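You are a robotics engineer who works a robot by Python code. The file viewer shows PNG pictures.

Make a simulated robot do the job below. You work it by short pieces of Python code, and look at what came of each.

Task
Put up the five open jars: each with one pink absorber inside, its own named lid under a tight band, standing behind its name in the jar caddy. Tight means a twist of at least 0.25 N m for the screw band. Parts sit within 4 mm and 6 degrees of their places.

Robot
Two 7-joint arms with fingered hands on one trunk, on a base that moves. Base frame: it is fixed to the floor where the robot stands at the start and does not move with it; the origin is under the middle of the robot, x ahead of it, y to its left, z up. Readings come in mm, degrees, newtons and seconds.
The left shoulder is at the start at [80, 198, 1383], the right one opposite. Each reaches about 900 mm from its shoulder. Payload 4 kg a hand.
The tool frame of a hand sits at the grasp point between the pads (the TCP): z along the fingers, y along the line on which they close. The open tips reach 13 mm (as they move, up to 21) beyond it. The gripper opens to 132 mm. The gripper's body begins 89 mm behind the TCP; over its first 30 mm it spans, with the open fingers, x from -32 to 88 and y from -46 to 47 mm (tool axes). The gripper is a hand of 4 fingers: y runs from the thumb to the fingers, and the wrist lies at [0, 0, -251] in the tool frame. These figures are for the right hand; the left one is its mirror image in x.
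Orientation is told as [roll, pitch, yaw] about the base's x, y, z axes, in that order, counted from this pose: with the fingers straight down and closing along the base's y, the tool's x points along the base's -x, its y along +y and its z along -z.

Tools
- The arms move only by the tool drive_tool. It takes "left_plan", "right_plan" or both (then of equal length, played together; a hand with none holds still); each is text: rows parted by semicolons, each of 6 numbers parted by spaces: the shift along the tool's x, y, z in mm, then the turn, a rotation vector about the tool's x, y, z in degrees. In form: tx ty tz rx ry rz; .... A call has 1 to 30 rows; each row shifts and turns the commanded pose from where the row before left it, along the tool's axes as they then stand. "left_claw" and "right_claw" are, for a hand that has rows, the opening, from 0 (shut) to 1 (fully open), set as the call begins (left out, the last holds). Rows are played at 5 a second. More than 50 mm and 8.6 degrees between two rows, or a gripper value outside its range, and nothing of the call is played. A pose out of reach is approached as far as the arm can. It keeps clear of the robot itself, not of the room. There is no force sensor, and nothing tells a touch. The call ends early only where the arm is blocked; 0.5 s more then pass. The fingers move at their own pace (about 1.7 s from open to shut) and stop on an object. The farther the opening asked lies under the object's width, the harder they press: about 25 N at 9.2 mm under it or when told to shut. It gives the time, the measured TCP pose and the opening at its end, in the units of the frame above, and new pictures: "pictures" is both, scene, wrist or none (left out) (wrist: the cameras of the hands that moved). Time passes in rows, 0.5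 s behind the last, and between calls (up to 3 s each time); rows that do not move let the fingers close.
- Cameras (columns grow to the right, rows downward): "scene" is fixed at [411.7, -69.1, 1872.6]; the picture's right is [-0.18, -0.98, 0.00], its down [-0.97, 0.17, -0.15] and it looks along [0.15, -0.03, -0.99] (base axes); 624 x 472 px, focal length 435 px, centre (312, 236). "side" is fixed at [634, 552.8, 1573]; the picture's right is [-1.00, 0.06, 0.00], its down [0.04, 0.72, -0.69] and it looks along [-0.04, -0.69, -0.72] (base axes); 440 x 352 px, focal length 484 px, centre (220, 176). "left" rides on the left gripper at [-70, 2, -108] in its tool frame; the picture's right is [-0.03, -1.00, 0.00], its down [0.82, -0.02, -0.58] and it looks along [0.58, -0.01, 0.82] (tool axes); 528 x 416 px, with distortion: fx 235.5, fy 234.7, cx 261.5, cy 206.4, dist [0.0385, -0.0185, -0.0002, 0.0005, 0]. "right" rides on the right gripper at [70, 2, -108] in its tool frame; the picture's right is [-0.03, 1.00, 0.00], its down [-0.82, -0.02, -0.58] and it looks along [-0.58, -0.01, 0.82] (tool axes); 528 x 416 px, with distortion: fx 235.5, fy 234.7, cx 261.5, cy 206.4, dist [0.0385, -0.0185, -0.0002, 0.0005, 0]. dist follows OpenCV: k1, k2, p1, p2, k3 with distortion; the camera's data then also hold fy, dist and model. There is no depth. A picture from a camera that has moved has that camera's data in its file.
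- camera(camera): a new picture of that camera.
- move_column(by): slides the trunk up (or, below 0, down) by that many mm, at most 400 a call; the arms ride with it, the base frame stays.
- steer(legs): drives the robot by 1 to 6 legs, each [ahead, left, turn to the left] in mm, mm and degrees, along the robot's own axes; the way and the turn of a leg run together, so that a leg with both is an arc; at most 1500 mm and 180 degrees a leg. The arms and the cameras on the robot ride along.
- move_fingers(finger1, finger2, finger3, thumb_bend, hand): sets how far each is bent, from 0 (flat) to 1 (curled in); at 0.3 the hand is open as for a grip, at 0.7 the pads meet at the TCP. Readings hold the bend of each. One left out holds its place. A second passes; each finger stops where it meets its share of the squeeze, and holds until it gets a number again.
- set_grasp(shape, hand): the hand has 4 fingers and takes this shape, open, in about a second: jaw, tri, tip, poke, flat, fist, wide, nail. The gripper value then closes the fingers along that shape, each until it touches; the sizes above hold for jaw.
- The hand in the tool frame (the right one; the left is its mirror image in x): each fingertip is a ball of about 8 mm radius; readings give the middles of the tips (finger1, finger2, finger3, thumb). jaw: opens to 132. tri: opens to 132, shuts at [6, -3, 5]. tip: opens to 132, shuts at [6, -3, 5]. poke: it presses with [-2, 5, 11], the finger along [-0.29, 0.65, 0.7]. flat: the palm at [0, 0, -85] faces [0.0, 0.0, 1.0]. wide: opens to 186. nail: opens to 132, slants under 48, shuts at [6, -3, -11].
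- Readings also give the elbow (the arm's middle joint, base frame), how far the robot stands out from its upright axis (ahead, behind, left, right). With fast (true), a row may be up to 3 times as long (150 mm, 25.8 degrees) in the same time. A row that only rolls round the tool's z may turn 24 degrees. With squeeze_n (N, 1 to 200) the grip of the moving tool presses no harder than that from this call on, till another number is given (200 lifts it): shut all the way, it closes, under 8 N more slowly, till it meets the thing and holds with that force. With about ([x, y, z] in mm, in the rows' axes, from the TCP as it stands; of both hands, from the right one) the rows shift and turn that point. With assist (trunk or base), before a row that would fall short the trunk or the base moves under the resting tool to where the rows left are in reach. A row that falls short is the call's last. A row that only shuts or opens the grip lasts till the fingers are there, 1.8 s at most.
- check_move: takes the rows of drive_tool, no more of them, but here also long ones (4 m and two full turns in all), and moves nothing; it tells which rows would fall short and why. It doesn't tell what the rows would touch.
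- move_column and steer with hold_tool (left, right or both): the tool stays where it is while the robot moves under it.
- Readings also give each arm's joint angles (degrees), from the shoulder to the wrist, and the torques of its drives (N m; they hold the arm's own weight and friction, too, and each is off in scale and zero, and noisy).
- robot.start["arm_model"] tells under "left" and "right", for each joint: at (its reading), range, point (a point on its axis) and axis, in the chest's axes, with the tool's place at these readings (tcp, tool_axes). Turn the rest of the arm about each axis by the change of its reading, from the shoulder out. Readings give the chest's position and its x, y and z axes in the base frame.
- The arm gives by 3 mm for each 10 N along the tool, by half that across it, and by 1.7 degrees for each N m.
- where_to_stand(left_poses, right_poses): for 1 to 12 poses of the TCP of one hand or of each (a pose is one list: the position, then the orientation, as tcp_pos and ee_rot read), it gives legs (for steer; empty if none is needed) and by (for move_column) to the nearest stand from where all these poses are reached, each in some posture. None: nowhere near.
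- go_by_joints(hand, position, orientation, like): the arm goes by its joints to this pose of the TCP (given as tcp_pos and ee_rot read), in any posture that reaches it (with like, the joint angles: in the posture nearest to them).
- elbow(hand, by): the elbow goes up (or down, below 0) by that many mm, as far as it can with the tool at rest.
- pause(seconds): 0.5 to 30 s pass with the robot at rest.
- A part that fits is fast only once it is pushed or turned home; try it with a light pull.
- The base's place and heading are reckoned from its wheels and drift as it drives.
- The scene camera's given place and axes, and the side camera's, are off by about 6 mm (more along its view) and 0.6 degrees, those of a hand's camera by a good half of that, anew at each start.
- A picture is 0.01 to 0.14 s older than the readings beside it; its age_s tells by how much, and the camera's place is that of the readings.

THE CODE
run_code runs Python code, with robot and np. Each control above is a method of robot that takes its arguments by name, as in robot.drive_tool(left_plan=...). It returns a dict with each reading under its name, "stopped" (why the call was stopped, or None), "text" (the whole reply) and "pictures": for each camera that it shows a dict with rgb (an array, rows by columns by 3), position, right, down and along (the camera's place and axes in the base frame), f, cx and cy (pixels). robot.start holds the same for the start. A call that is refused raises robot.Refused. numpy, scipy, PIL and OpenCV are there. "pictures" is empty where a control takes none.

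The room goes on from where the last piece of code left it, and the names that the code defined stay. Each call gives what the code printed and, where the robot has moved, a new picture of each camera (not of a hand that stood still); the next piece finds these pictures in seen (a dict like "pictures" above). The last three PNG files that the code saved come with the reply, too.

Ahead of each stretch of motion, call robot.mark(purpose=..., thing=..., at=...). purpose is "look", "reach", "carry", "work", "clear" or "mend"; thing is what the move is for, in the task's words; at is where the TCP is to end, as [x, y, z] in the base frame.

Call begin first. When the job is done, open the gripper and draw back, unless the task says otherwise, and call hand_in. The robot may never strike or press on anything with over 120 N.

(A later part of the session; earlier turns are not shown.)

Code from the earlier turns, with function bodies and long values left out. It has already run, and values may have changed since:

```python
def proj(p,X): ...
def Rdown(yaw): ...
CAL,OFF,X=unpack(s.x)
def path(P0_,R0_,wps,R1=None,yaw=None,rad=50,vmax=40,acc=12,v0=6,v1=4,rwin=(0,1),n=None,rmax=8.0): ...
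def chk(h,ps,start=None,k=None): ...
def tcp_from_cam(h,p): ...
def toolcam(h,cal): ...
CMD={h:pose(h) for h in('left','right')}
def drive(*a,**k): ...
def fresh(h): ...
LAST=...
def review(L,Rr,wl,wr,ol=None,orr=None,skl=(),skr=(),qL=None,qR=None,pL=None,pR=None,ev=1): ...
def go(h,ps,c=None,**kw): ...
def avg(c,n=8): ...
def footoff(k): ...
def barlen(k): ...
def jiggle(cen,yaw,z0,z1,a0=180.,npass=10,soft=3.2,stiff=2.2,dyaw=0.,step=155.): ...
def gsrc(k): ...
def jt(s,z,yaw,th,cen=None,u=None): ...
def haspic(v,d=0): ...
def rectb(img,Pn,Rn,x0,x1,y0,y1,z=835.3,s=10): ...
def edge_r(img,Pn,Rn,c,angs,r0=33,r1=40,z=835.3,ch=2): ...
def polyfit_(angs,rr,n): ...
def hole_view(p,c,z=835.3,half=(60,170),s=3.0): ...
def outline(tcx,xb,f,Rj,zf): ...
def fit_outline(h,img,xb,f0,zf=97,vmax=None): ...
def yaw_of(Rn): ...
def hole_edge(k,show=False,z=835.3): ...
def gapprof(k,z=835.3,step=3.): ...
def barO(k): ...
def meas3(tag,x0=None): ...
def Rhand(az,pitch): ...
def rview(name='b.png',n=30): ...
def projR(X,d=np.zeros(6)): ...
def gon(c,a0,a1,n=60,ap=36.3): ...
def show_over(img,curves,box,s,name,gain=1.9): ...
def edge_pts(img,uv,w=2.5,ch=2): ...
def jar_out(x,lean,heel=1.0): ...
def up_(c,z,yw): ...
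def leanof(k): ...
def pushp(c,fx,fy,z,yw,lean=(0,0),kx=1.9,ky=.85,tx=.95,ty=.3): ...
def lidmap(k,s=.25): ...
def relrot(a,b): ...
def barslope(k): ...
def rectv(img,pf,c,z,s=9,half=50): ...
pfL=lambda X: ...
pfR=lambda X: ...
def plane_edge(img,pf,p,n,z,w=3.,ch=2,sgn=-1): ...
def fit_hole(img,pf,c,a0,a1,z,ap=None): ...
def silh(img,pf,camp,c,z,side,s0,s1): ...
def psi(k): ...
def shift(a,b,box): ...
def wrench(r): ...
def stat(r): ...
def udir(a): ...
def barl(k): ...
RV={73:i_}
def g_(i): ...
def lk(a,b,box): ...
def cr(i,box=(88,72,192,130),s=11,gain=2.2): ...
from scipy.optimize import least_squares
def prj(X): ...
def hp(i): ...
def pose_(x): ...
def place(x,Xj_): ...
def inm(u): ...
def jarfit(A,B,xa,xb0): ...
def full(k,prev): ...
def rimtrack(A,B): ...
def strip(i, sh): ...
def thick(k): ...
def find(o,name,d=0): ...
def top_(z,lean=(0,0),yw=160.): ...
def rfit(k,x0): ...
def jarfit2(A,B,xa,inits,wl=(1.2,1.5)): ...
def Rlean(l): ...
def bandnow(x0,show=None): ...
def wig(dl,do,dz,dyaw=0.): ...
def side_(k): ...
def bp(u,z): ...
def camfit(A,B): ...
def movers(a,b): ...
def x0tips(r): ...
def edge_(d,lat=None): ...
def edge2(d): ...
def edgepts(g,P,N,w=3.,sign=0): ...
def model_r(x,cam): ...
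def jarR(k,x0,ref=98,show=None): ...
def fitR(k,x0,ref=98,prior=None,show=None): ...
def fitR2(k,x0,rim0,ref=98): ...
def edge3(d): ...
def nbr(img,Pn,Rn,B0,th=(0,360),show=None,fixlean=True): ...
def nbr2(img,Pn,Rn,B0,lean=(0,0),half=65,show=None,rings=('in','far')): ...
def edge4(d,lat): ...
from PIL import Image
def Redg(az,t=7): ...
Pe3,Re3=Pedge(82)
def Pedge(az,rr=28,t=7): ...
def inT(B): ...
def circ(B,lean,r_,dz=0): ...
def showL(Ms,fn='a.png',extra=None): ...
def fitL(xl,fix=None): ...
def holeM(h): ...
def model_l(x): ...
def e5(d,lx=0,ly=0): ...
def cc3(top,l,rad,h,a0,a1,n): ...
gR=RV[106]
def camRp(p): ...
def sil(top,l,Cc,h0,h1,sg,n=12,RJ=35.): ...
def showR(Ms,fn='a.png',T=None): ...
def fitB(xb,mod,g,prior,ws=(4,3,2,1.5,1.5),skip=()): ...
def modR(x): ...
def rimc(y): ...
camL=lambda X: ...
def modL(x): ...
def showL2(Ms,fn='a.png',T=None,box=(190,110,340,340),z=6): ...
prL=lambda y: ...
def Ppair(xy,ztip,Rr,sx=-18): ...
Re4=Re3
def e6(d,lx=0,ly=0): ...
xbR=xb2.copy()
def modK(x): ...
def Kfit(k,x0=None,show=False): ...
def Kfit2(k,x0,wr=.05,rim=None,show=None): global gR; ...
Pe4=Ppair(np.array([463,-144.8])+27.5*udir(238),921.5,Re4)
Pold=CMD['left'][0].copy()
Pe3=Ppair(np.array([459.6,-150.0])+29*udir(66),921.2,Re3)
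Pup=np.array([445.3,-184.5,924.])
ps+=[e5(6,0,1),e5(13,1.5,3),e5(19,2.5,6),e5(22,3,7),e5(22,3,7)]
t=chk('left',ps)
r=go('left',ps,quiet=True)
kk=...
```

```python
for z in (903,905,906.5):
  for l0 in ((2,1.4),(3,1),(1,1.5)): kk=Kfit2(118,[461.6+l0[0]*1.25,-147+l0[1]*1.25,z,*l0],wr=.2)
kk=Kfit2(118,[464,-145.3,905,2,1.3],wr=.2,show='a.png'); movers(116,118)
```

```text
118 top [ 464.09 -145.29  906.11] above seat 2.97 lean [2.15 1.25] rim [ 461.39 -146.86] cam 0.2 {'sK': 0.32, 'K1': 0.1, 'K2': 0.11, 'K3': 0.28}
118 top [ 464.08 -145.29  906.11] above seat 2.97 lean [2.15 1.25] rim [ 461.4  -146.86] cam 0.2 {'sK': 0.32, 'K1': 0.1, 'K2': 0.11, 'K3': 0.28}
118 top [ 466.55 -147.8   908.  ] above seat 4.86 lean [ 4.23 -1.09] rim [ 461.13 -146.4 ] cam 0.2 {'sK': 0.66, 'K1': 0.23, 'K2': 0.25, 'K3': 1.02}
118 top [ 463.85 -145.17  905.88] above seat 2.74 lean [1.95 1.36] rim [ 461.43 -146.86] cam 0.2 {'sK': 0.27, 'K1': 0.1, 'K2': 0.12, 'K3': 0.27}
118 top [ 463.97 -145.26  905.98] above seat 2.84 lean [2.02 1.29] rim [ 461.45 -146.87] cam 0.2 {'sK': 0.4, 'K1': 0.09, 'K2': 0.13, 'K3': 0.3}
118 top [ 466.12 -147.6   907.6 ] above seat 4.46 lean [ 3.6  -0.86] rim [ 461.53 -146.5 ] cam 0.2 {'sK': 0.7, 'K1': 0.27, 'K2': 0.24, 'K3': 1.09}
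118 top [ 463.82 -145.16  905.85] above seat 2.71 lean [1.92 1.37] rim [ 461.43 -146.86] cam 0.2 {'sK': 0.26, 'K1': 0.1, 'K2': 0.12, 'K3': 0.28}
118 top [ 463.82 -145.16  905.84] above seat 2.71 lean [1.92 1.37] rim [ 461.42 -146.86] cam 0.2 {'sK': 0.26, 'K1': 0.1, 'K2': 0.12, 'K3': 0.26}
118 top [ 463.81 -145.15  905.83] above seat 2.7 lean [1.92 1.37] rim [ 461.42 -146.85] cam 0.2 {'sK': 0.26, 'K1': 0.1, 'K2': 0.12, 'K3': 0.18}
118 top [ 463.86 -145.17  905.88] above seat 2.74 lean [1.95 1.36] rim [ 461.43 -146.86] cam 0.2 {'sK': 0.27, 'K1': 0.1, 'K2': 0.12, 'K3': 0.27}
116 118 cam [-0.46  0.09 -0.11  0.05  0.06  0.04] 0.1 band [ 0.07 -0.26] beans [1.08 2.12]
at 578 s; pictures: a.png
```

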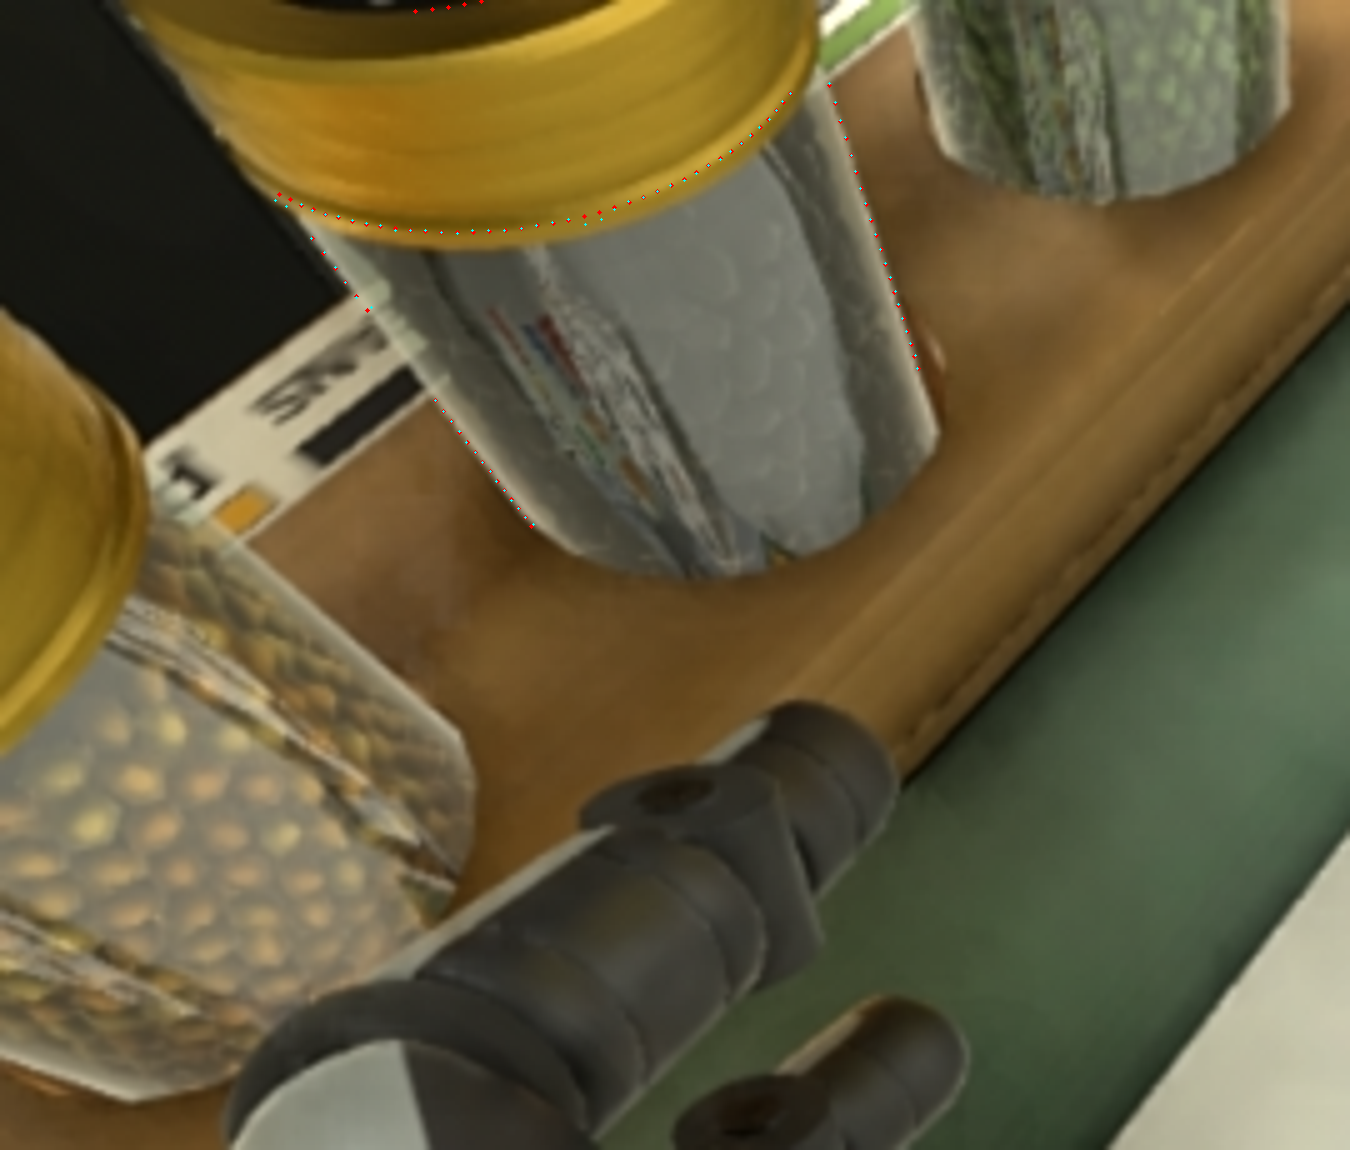

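```python
def yel(g): 
    y=(g[...,0]+g[...,1]-2*g[...,2])/(g.sum(2)+20)*200; return np.dstack([y]*3)
def fitC(xb,mod,g,prior,ws=(4,3,2,1.5,1.5),skip=(),ycl=('sK',)):
    gy=yel(g)
    for w in ws:
        T={}
        for k,o in mod(xb).items():
            if k in skip: continue
            d=np.gradient(o,axis=0); N=np.c_[d[:,1],-d[:,0]]; N/=np.linalg.norm(N,axis=1)[:,None]
            t,s=edgepts(gy if k in ycl else g,o,N,w); T[k]=(o+N*np.nan_to_num(t)[:,None],N)
        def f(y):
            M=mod(y); return np.r_[np.concatenate([((M[k]-t[0])*t[1]).sum(1) for k,t in T.items()])/.25,prior(y)]
        s=least_squares(f,xb,loss='soft_l1'); xb=s.x
    M=mod(xb); cov=np.linalg.pinv(s.jac.T@s.jac)
    return xb,T,{k:round(float(np.abs(((M[k]-t[0])*t[1]).sum(1)).mean()),2) for k,t in T.items()},cov
def Kfit3(k,l0,z=905,wr=.1,show=None):
    global gR
    p,_,e=camfit(RV[106],RV[k]); pc=xbR[:6]+p; rim=rimc(xbR); x0=[rim[0]+l0[0]*1.25,rim[1]+l0[1]*1.25,z,*l0]
    x,T,er,cov=fitC(np.r_[pc,x0],modK,RV[k],lambda y:np.r_[(y[:6]-pc)*200,(rimc(y)-rim)/wr],ws=(6,4,3,2,1.5,1.5),skip=('iK',))
    print(k,'top',x[6:9].round(2),'above seat',(x[8]-xbR[13]).round(2),'lean',x[9:11].round(2),'rim',rimc(x).round(2),'cam',round(e,2),er)
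    if show: gR=RV[k]; showR(modK(x),show,T)
    return x[6:11]
for k,l0,z in((106,(0,-4),909),(110,(0,-4),909),(113,(-1,-4.8),908.5),(114,(-.6,-4),909),(115,(1.5,1.2),906),(116,(2,1.6),906),(117,(-2,-3.9),905)): Kfit3(k,l0,z)
kk=Kfit3(118,(1,1.5),903,show='a.png')
```

```text
106 top [ 460.76 -152.12  908.79] above seat 5.65 lean [-0.72 -4.14] rim [ 461.69 -146.75] cam 0.0 {'sK': 0.39, 'K1': 0.23, 'K2': 0.13, 'K3': 0.35}
110 top [ 460.63 -152.04  908.88] above seat 5.74 lean [-0.82 -4.09] rim [ 461.68 -146.73] cam 0.04 {'sK': 0.42, 'K1': 0.26, 'K2': 0.11, 'K3': 0.34}
113 top [ 459.82 -153.09  908.13] above seat 4.99 lean [-1.47 -4.91] rim [ 461.71 -146.79] cam 0.25 {'sK': 0.42, 'K1': 0.27, 'K2': 0.15, 'K3': 0.12}
114 top [ 460.15 -152.06  908.69] above seat 5.56 lean [-1.18 -4.12] rim [ 461.68 -146.72] cam 0.04 {'sK': 0.39, 'K1': 0.25, 'K2': 0.13, 'K3': 0.36}
115 top [ 463.18 -145.63  906.46] above seat 3.32 lean [1.24 1.05] rim [ 461.63 -146.94] cam 0.13 {'sK': 0.34, 'K1': 0.18, 'K2': 0.17, 'K3': 0.3}
116 top [ 463.63 -145.1   906.36] above seat 3.22 lean [1.61 1.44] rim [ 461.61 -146.9 ] cam 0.27 {'sK': 0.34, 'K1': 0.23, 'K2': 0.14, 'K3': 0.31}
117 top [ 457.99 -151.48  903.92] above seat 0.78 lean [-3.01 -3.81] rim [ 461.63 -146.87] cam 0.19 {'sK': 0.39, 'K1': 0.21, 'K2': 0.38, 'K3': 0.1}
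118 top [ 463.32 -145.52  903.58] above seat 0.44 lean [1.4  1.04] rim [ 461.64 -146.78] cam 0.2 {'sK': 0.32, 'K1': 0.2, 'K2': 0.22, 'K3': 0.32}
at 578 s; pictures: a.png
```

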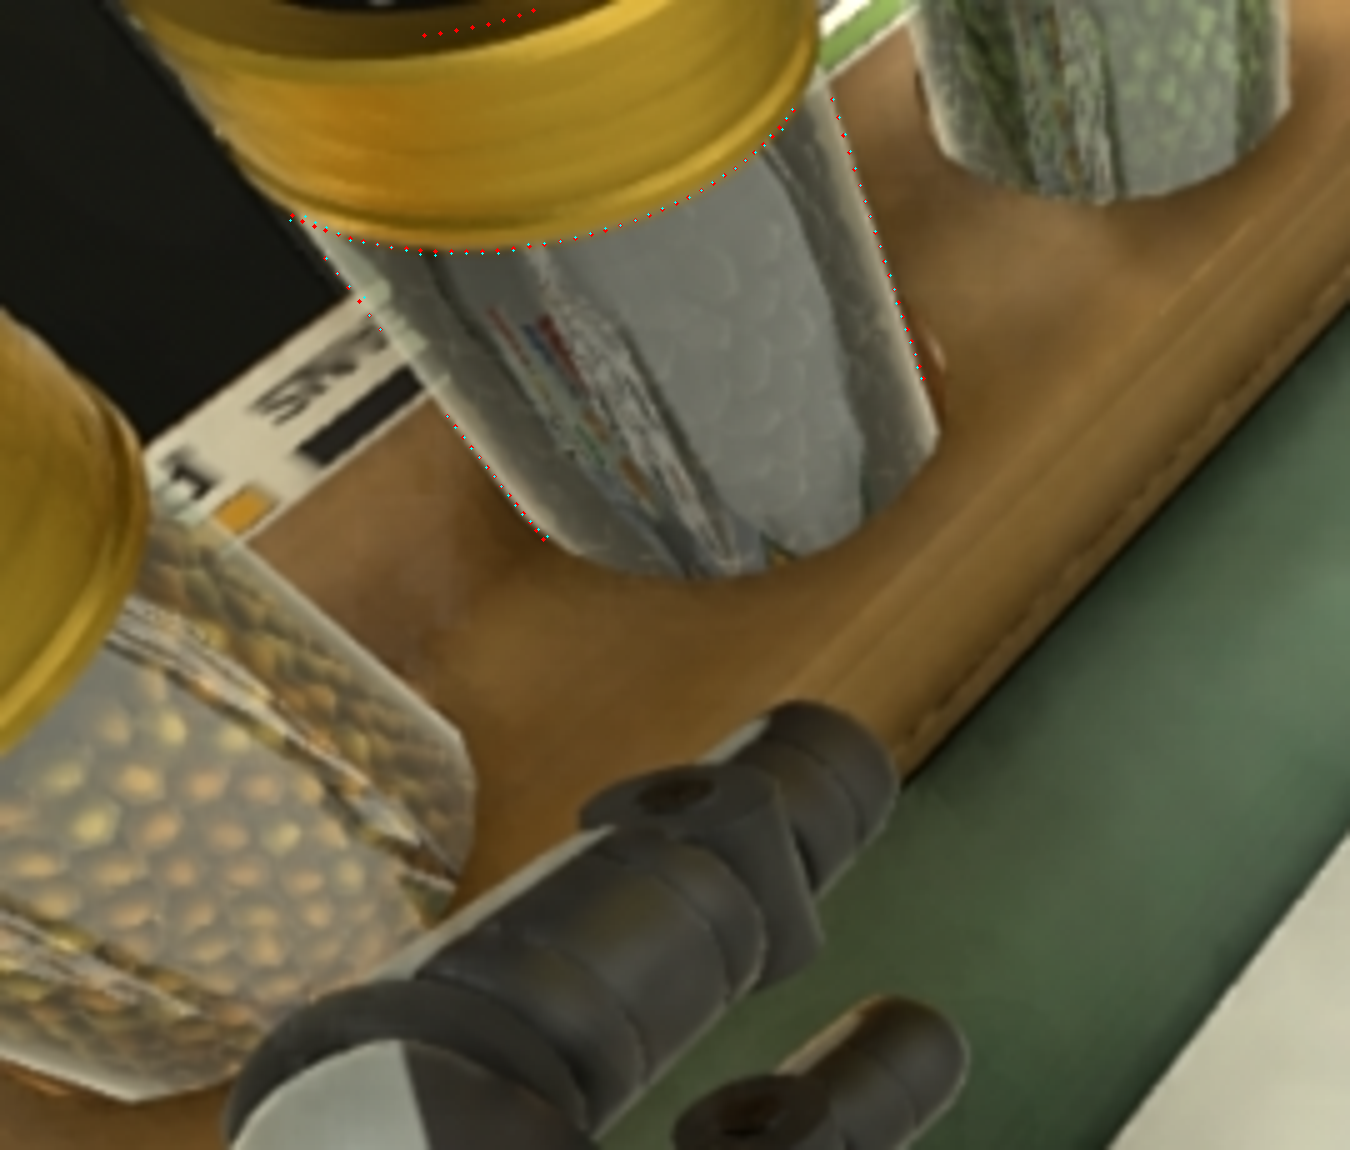

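```python
print(robot.start['left_tcp_pos'],robot.start['left_ee_rot'],robot.start['right_tcp_pos'],robot.start['right_ee_rot'],robot.start['left_joint angles'],robot.start['right_joint angles'])
print(LAST['left_joint angles'],LAST['right_joint angles'],LAST['trunk travel left (down, up)'])
Pold=CMD['left'][0].copy(); Pup=np.array([471.8,-136,926.])
psA=[((Pold+Pup)/2,Re3),(Pup,Re3)]+path(Pup,Re3,[Pup+[0,2,24],np.array([472,-60,965.])],rad=15,vmax=30,v0=8)
chk('left',psA)
psB=path(*psA[-1],[np.array([480,60,1000.]),np.array([520,220,1040.])],R1=Rdown(82),rad=60,vmax=45)
chk('left',psA+psB)
psR=path(*CMD['right'],[np.array([640,-215,930.]),np.array([720,-300,1020.])],rad=40,vmax=40)
chk('right',psR)
review(psA+psB,[CMD['right']]*len(psA)+psR,40,88,ev=2)
```

```text
[365.8, 131.9, 1012.7] [0.0, 0.0, -0.1] [333.9, -200.1, 1036.8] [0.0, 0.0, -0.1] [-12.9, -54.2, 93.1, 74.4, 118.6, 149.5, -138.5] [0.5, -62.5, 92.4, 88.1, 105.8, 163.9, 15.3]
[-35.9, -53.6, 73.2, 97.7, 65.5, -147.8, -89.9] [-0.1, 2.3, 69.7, 1.7, 98.7, -137.9, 18.1] [-722.0, 118.0]
left 7 1 every row is in reach
left 17 1 left hand would fall short: row 9, 10, 11, 12, 13, 14, 15, 16 (row 9: joint 2, 6 at its end (1 is at the shoulder); short by 22.0 mm and 1.0 degrees; no clear posture reaches the last pose from here; it does with the base -200.0 mm ahead and 0.0 to the left; it does with the tool turned by [-4.0, -30.0, 0.0] degrees about the base axes; with assist the robot looks for a place from which the rows are in reach)
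right 9 1 right hand would fall short: row 5, 6, 7, 8, 9 (row 5: joint 4, 6 at its end (1 is at the shoulder); short by 29.0 mm and 0.0 degrees; the last pose is in reach with the trunk moved by 100.0 mm; with assist the robot looks for a place from which the rows are in reach)
0 L [471, -134, 916] [-35, -53, 74, 95, 67, -148, -90] ('cG', 29) | R [615, -185, 866] [0, 4, 67, 2, 99, -138, 18] ('tray', 32) | LR 74
2 L [472, -135, 939] [-34, -56, 81, 93, 71, -153, -86] ('cG', 36) | R [615, -185, 866] [0, 4, 67, 2, 99, -138, 18] ('tray', 32) | LR 84
4 L [472, -89, 959] [-25, -64, 86, 97, 77, -158, -90] ('cG', 36) | R [615, -185, 866] [0, 4, 67, 2, 99, -138, 18] ('tray', 32) | LR 122
6 L [472, -60, 965] [-18, -66, 84, 101, 82, -164, -92] ('cG', 42) | R [615, -185, 866] [0, 4, 67, 2, 99, -138, 18] ('tray', 32) | LR 146
8 L [474, -28, 974] [-11, -66, 81, 106, 81, -164, -99] ('cG', 51) | R [625, -197, 892] [1, 5, 69, 2, 104, -145, 25] ('tray', 58) | LR 177
10 L [480, 43, 995] [6, -66, 79, 110, 79, -164, -117] ('cR', 72) | R [652, -228, 943] [5, 12, 69, 2, 120, -162, 42] ('cY', 104) | LR 252
12 L [496, 125, 1016] [23, -66, 95, 94, 77, -164, -135] ('cR', 96) | R [690, -269, 987] [9, 20, 66, 2, 121, -164, 44] ('eR6', 119) | LR 242
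14 L [513, 192, 1033] [33, -66, 95, 98, 75, -164, -146] ('cR', 137) | R [715, -295, 1015] [11, 28, 59, 2, 121, -164, 44] ('eR7', 98) | LR 217
16 L [520, 220, 1040] [36, -66, 95, 100, 74, -164, -150] ('tape', 152) | R [720, -300, 1020] [12, 30, 58, 2, 121, -164, 44] ('eR7', 94) | LR 209
at 578 s; pictures: scene, side
```

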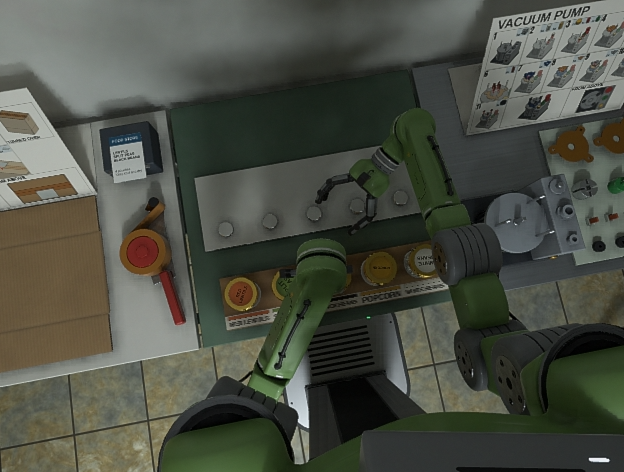

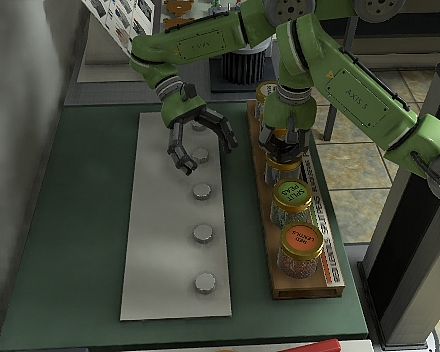

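```python
psA=[((Pold+Pup)/2,Re3),(Pup,Re3)]
psA2=path(Pup,Re3,[Pup+[0,1,18],np.array([476,-112,955.])],rad=10,vmax=14,v0=8)
t=chk('left',psA+psA2); assert 'every row' in t
robot.mark(purpose='clear',thing='black beans jar',at=[476,-112,955])
r=go('left',psA+psA2,c=84,quiet=True); stat(r); print(r['left_tcp_pos'],r['left_grip_width'],r['left_joint angles'])
side_(119); kk=Kfit3(119,(1,1),903.5,show='b.png')
img=avg('left',30); p0=fresh('left'); Pn,Rn=tcp_from_cam('left',p0); print(Pn)
Image.fromarray(np.clip(img*2.0,0,255).astype(np.uint8)).crop((150,0,380,340)).resize((920,1360),Image.BICUBIC).save('a.png')
```

```text
left 6 1 every row is in reach
   t 580.0 F [1.  0.3 4.8] Mz -0.05 z 953.8 ez -1.2 twist 0.05 yaw 81.8
[476.2, -112.6, 953.8] 84.5 [-30.0, -61.1, 83.9, 95.9, 73.2, -154.7, -88.8]
119 top [ 462.52 -146.22  903.89] above seat 0.76 lean [0.76 0.52] rim [ 461.6  -146.86] cam 0.12 {'sK': 0.36, 'K1': 0.19, 'K2': 0.28, 'K3': 0.33}
[ 474.88040863 -111.01899921  953.2237949 ]
at 580 s; pictures: scene, left, side, b.png, a.png
```

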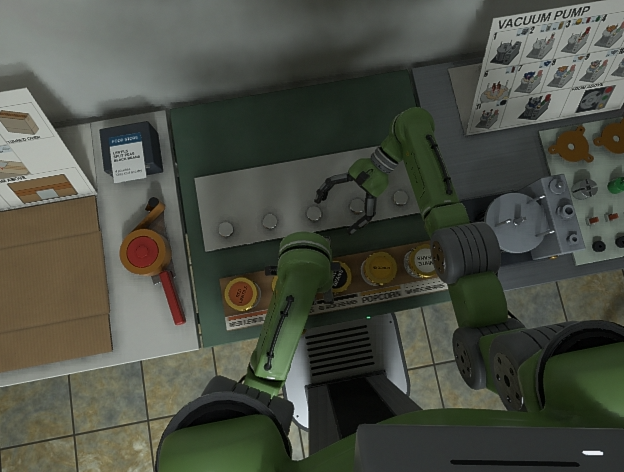

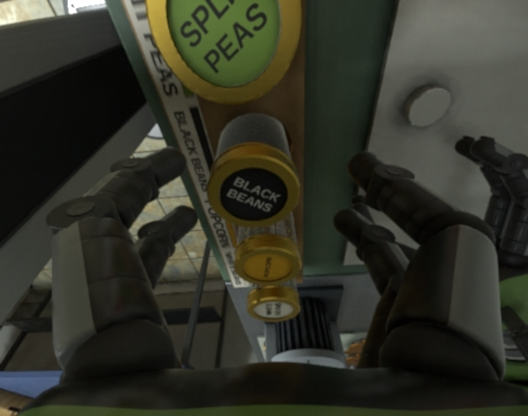

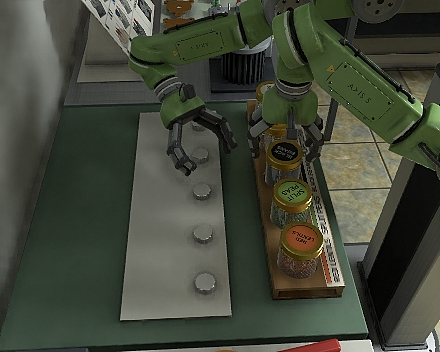

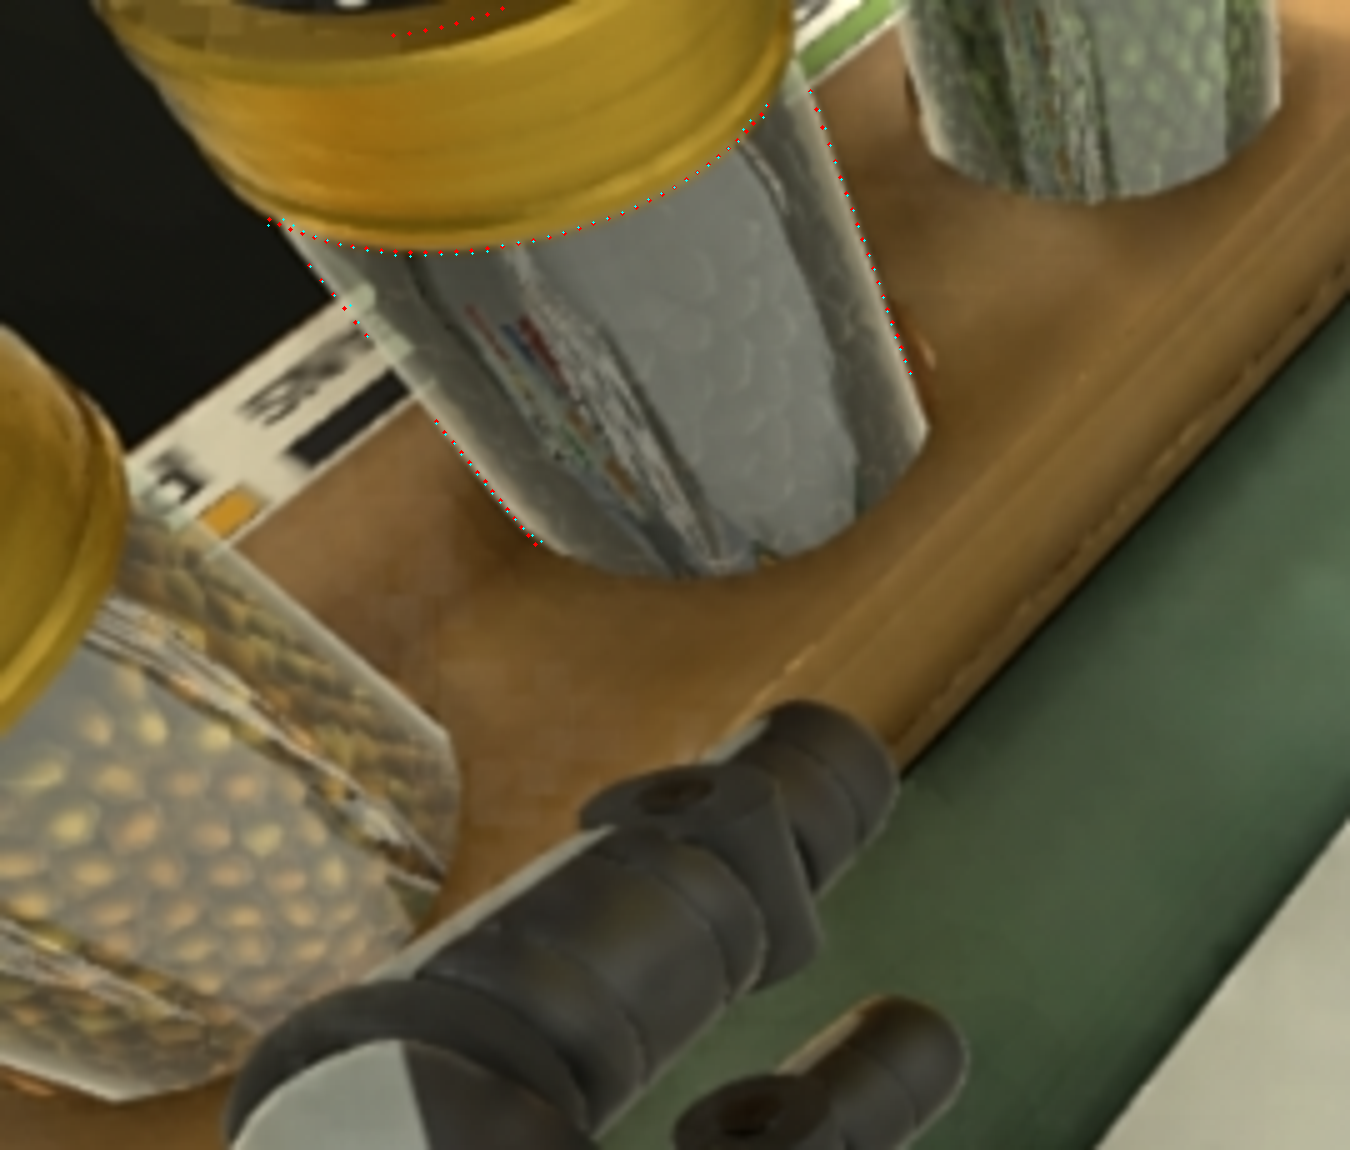

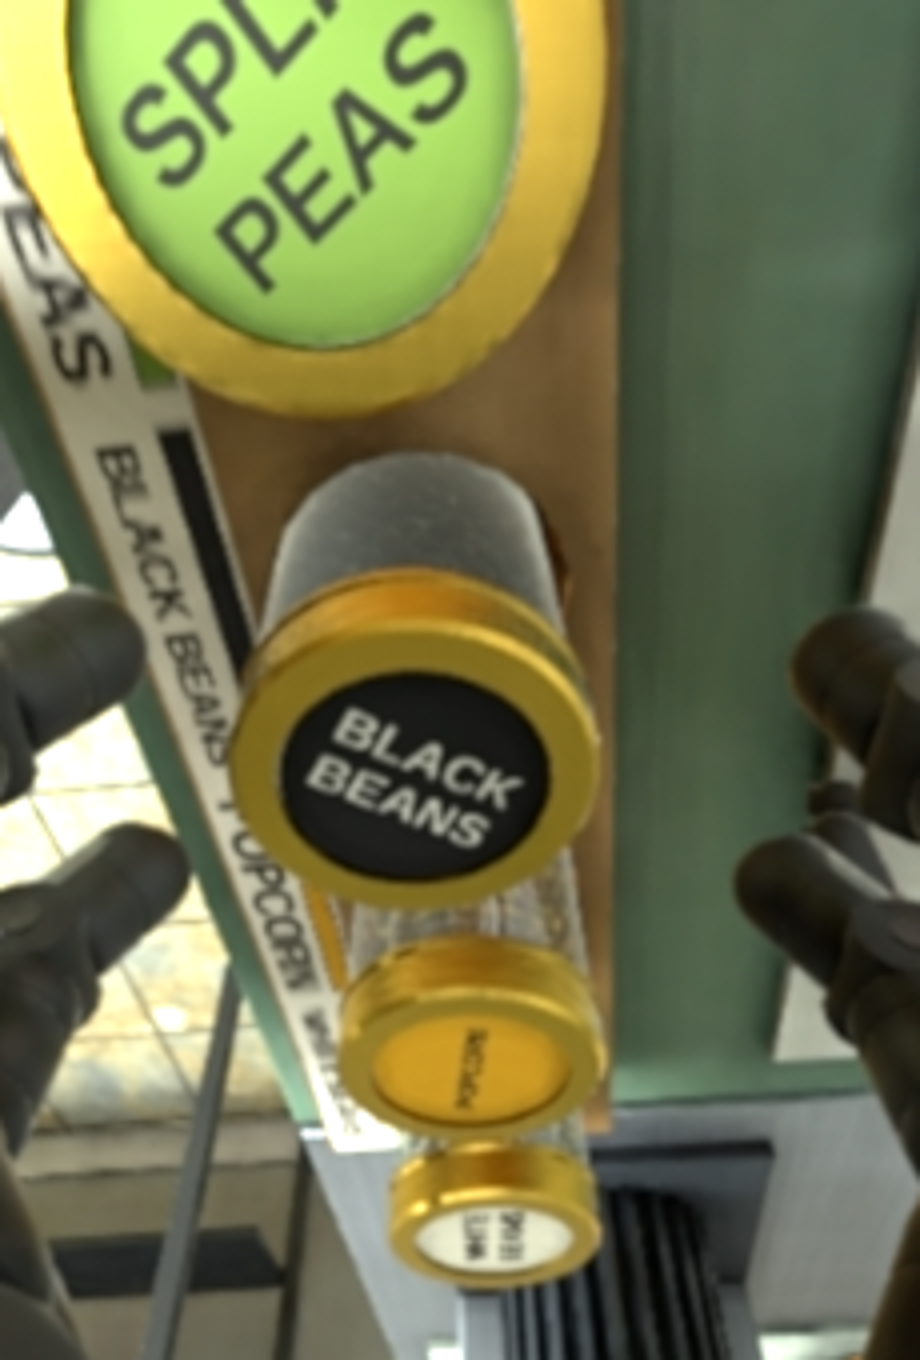

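```python
tcm=toolcam('left',CAL); tcm['rgb']=img; gL=img.astype(float)
camL=lambda X:proj(tcm,(np.array(X)-Pn)@Rn); CL_=Pn+Rn@tcm['position']; print(CL_)
def modL(x):
    K=x[:3]; l=x[3:5]; Y=x[5:8]; Wc=x[8:11]; G=x[11:14]; Ri,Rs,hs,Rf=x[14:18]; o={}
    o['Ki']=cc3(K,l,Ri,0,-5,175,30); o['Ks']=cc3(K,l,Rs,hs,28,140,30); o['Kf']=cc3(K,l,Rf,-.33,195,335,26)
    o['Yi']=cc3(Y,(0,0),Ri,0,0,180,24); o['Ys']=cc3(Y,(0,0),Rs,hs,35,140,24); o['Yf']=cc3(Y,(0,0),Rf,-.33,195,345,24)
    o['Wi']=cc3(Wc,(0,0),Ri,0,0,180,16); o['Ws']=cc3(Wc,(0,0),Rs,hs,35,140,16); o['Wf']=cc3(Wc,(0,0),Rf,-.33,195,345,16)
    o['Gi']=cc3(G,(0,0),Ri,0,175,355,30)
    return {k:camL(v) for k,v in o.items()}
xl0=np.r_[462.3,-146,905.5,.5,.5,464,-251,904.5,462.8,-354.4,905,462.9,-40,905,26.64,37.1,-17,35.8]
prL=lambda y:np.r_[(y[14]-26.64)/.01,(y[15]-37)/.5,(y[16]+17)/1.,(y[17]-35.5)/.5]
xl3,T,e,cov=fitB(xl0,modL,gL,prL,ws=(3,2,1.5,1.2,1.2))
print(xl3.round(2),e); print(np.sqrt(np.diag(cov)).round(2))
showL2(modL(xl3),T=T,box=(150,0,340,340),z=4)
# direction-only heights, taking each jar at its hole's place along the row
for nm,i,yh in(('G',11,-40),('K',0,-145.7),('Y',5,-250),('W',8,-355)):
    B=xl3[i:i+3]; d=B-CL_; print(nm,B.round(1),'z if at its hole',(CL_+d*(yh-CL_[1])/d[1])[2].round(1) if nm!='G' else '')
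```

```text
[ 481.08068831  -27.77504402 1050.67264905]
[ 462.   -146.36  907.19    1.81    0.63  462.57 -253.89  904.16  457.78 -413.19  876.31  462.64  -39.48  907.72   26.64   36.27  -19.87   36.32] {'Ki': 0.17, 'Ks': 0.46, 'Kf': 0.4, 'Yi': 0.29, 'Ys': 0.33, 'Yf': 0.39, 'Wi': 0.76, 'Ws': 0.61, 'Wf': 0.46, 'Gi': 0.33}
[0.08 0.34 0.54 0.29 0.33 0.15 0.95 0.71 0.45 2.86 1.34 0.08 0.13 0.39 0.01 0.22 0.36 0.29]
G [462.6 -39.5 907.7] z if at its hole 
K [ 462.  -146.4  907.2] z if at its hole 908.0
Y [ 462.6 -253.9  904.2] z if at its hole 906.7
W [ 457.8 -413.2  876.3] z if at its hole 902.6
at 580 s; pictures: a.png
```

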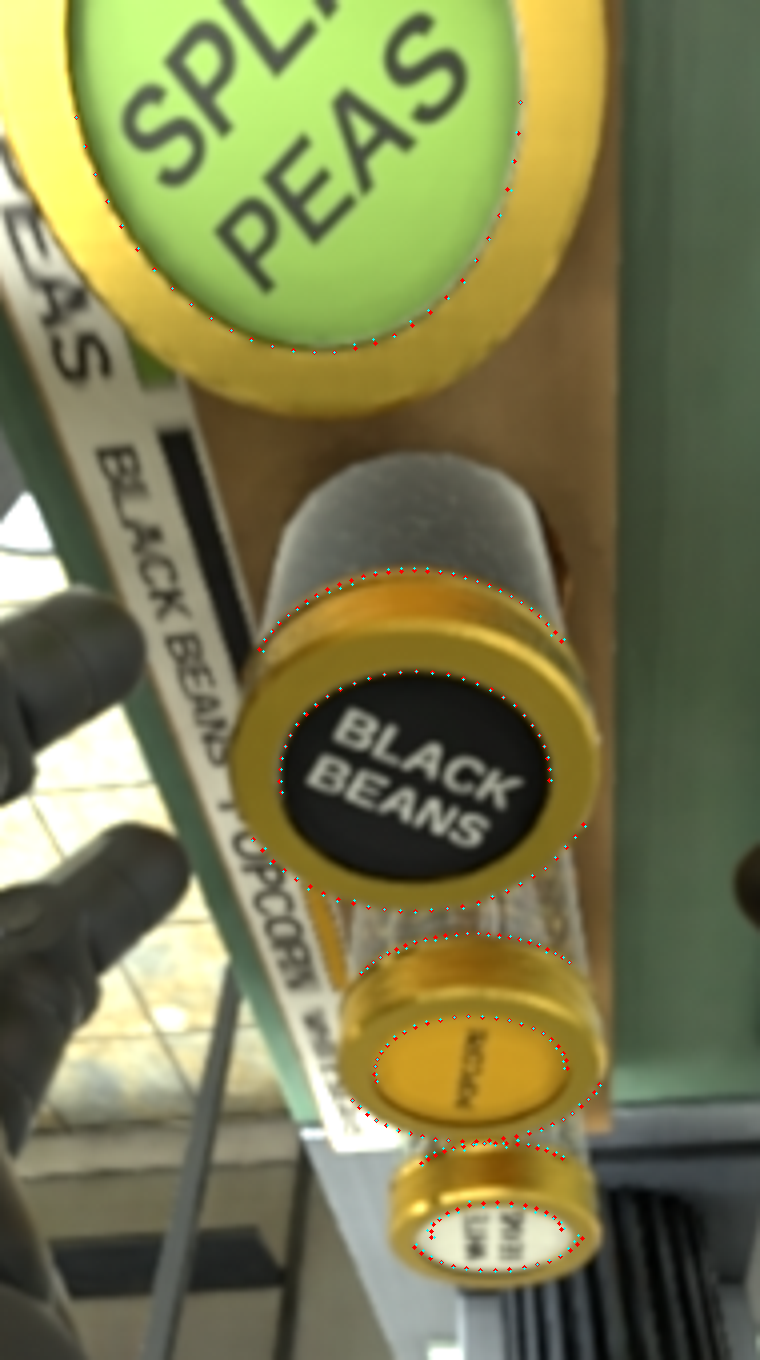

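```python
okL=[];okR=[]
for tgt,R1 in (((620,120,1030),Rdown(82)),((640,150,1030),Redg(82,7)),((620,150,1030),Redg(110,10)),((650,100,1040),Rdown(100))):
    ps=path(*CMD['left'],[np.array([520,-70,975.]),np.array(tgt,float)],R1=R1,rad=50,vmax=45); t=chk('left',ps)
    if 'every row' in t: okL.append(ps)
for tgt,R1 in (((720,-290,1000),Rhand(125,30)),((720,-290,1000),Rhand(110,35)),((700,-280,990),Rhand(125,40)),((740,-300,1000),Rhand(100,45)),((700,-260,1000),Rhand(90,40))):
    ps=path(*CMD['right'],[np.array([635,-205,920.]),np.array(tgt,float)],R1=R1,rad=40,vmax=40); t=chk('right',ps)
    if 'every row' in t: okR.append((tgt,ps))
print(len(okL),[a for a,b in okR])
if okL and okR: review(okL[0],okR[0][1],132,132)
```

```text
left 10 1 left hand would fall short: row 4, 5, 6, 7, 8, 9 (row 4: joint 3, 6 at its end (1 is at the shoulder); short by 9.0 mm and 0.0 degrees; the last pose is in reach with the trunk moved by 50.0 mm; with assist the robot looks for a place from which the rows are in reach)
left 11 1 left hand would fall short: row 5, 6, 7, 8, 9, 10 (row 5: joint 3, 6 at its end (1 is at the shoulder); short by 39.0 mm and 0.0 degrees; the last pose is in reach with the trunk moved by 50.0 mm; with assist the robot looks for a place from which the rows are in reach)
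left 10 1 left hand would fall short: row 5, 6, 7, 8, 9, 10 (row 5: joint 3, 6 at its end (1 is at the shoulder); short by 22.0 mm and 2.0 degrees; the last pose is in reach with the trunk moved by 50.0 mm; with assist the robot looks for a place from which the rows are in reach)
left 10 1 left hand would fall short: row 4, 5, 6, 7, 8, 9 (row 4: joint 3, 6 at its end (1 is at the shoulder); short by 11.0 mm and 1.0 degrees; the last pose is in reach with the trunk moved by 50.0 mm; with assist the robot looks for a place from which the rows are in reach)
right 8 1 every row is in reach
right 8 1 every row is in reach
right 8 1 right hand would fall short: row 8 (row 8: joint 4, 6 at its end (1 is at the shoulder); short by 9.0 mm and 1.0 degrees; the last pose is in reach with the trunk moved by 50.0 mm; with assist the robot looks for a place from which the rows are in reach)
right 9 1 every row is in reach
right 8 1 every row is in reach
0 [(720, -290, 1000), (720, -290, 1000), (740, -300, 1000), (700, -260, 1000)]
at 580 s; pictures: scene, side
```

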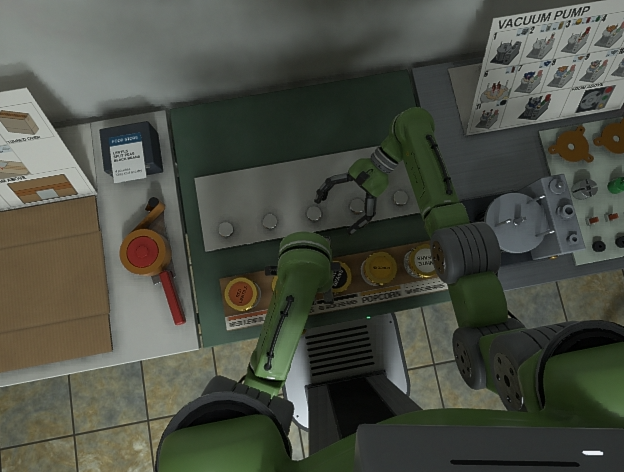

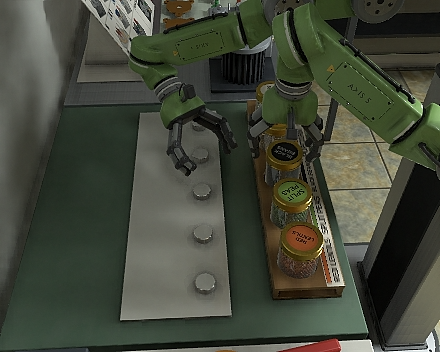

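```python
okL=[]
for tgt,tl,az in (((660,100,1020),25,180),((680,120,1030),30,180),((680,100,1020),30,150),((660,100,1000),20,200),((700,80,1000),20,180)):
    R1=Rlean(tl*udir(az))@Rdown(82)
    ps=path(*CMD['left'],[np.array([530,-75,972.]),np.array(tgt,float)],R1=R1,rad=50,vmax=45); t=chk('left',ps)
    if 'every row' in t: okL.append((tgt,ps))
print([a for a,b in okL])
if okL: review(okL[0][1],okR[0][1],132,132)
```

```text
left 10 1 every row is in reach
left 11 1 every row is in reach
left 10 1 every row is in reach
left 10 1 every row is in reach
left 10 1 every row is in reach
[(660, 100, 1020), (680, 120, 1030), (680, 100, 1020), (660, 100, 1000), (700, 80, 1000)]
0 L [485, -106, 958] [-29, -61, 86, 94, 74, -156, -89] ('cG', 40) | R [619, -189, 876] [0, 2, 72, 2, 99, -140, 21] ('tray', 42) | LR 93
1 L [502, -94, 963] [-26, -59, 86, 94, 74, -157, -91] ('cG', 37) | R [626, -196, 895] [1, 1, 77, 2, 99, -142, 24] ('cY', 53) | LR 104
2 L [526, -74, 971] [-21, -56, 84, 95, 73, -159, -95] ('cG', 41) | R [641, -211, 921] [1, 1, 81, 2, 99, -146, 29] ('cY', 68) | LR 102
3 L [553, -44, 980] [-15, -51, 81, 96, 73, -160, -101] ('cG', 47) | R [662, -232, 945] [2, 5, 83, 2, 99, -150, 33] ('cY', 95) | LR 125
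4 L [578, -11, 990] [-8, -46, 77, 99, 73, -160, -108] ('cG', 54) | R [684, -254, 966] [3, 9, 82, 2, 98, -154, 36] ('cY', 126) | LR 167
5 L [602, 22, 999] [-2, -40, 73, 101, 73, -160, -115] ('cR', 67) | R [703, -273, 984] [4, 13, 81, 2, 97, -157, 37] ('cY', 153) | LR 211
6 L [626, 54, 1007] [4, -33, 67, 102, 72, -158, -121] ('cR', 83) | R [715, -285, 995] [4, 16, 80, 2, 96, -158, 38] ('wall', 163) | LR 248
7 L [643, 77, 1014] [8, -28, 63, 103, 72, -157, -126] ('cR', 97) | R [720, -290, 1000] [4, 18, 79, 2, 95, -159, 39] ('wall', 160) | LR 265
8 L [655, 93, 1018] [11, -24, 60, 104, 71, -155, -130] ('cR', 101) | R [720, -290, 1000] [4, 18, 79, 2, 95, -159, 39] ('wall', 160) | LR 265
9 L [660, 100, 1020] [12, -23, 58, 104, 71, -154, -131] ('cR', 97) | R [720, -290, 1000] [4, 18, 79, 2, 95, -159, 39] ('wall', 160) | LR 265
at 580 s; pictures: scene, side
```

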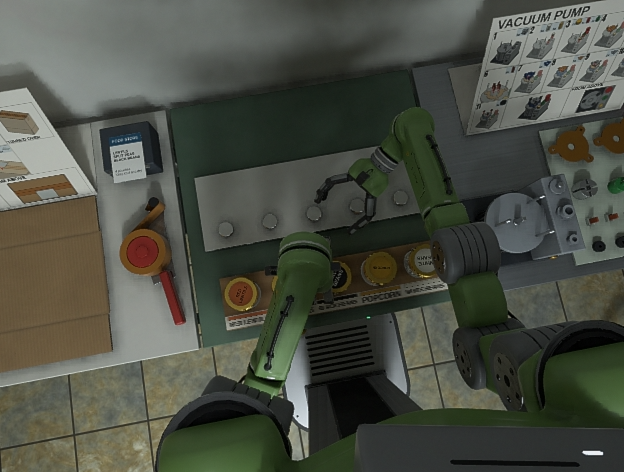

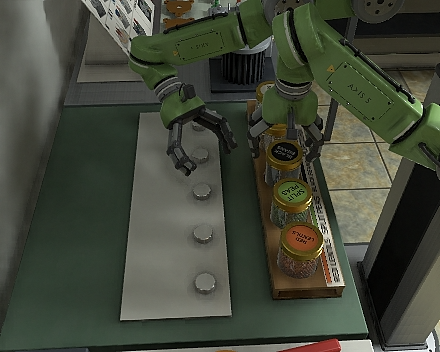

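```python
robot.mark(purpose='clear',thing='both hands, away from the jar caddy',at=list(okL[1][0]))
r=drive(okL[1][1],okR[0][1],lc=132,rc=132)
print(r['left_grip_width'],r['right_grip_width'])
sc=avg('scene',20); sd=avg('side',20)
Image.fromarray(np.clip(sc*1.6,0,255).astype(np.uint8)).crop((200,215,470,345)).resize((1350,650),Image.BICUBIC).save('a.png')
Image.fromarray(np.clip(sd*1.6,0,255).astype(np.uint8)).crop((230,70,360,310)).resize((650,1200),Image.BICUBIC).save('b.png')
```

```text
t 583.2 stopped None chest [195.2, -158.6, 1313.6]
  left [680.5, 121.0, 1028.4] [-30.0, -3.7, 83.0] err [0.5, 1.0, -1.6] [-0.32, -0.2, -0.08] w 131.6 
    q [17.0, -27.1, 63.7, 99.3, 60.0, -135.6, -149.3] tq [-0.56, 6.63, 9.33, 6.49, 0.13, 0.1, -0.2] 
    tips [[-17.9, 73.7, 4.9], [17.9, 74.1, 6.2], [17.9, -73.3, 5.5], [-18.1, -73.8, 5.2]]
  right [719.1, -286.9, 1000.1] [0.0, 30.0, -55.1] err [-0.9, 3.1, 0.1] [0.0, -0.0, -0.1] w 132.0 
    q [3.7, 16.7, 80.6, 1.1, 92.5, -155.8, 35.8] tq [-0.04, 10.68, 10.31, 7.81, 0.33, 0.3, 0.04] 
    tips [[18.0, 73.6, 5.3], [-18.0, 74.2, 5.0], [-18.2, -74.2, 5.8], [17.8, -73.8, 5.3]]
131.6 132.0
at 583 s; pictures: scene, right, left, side, a.png, b.png
```

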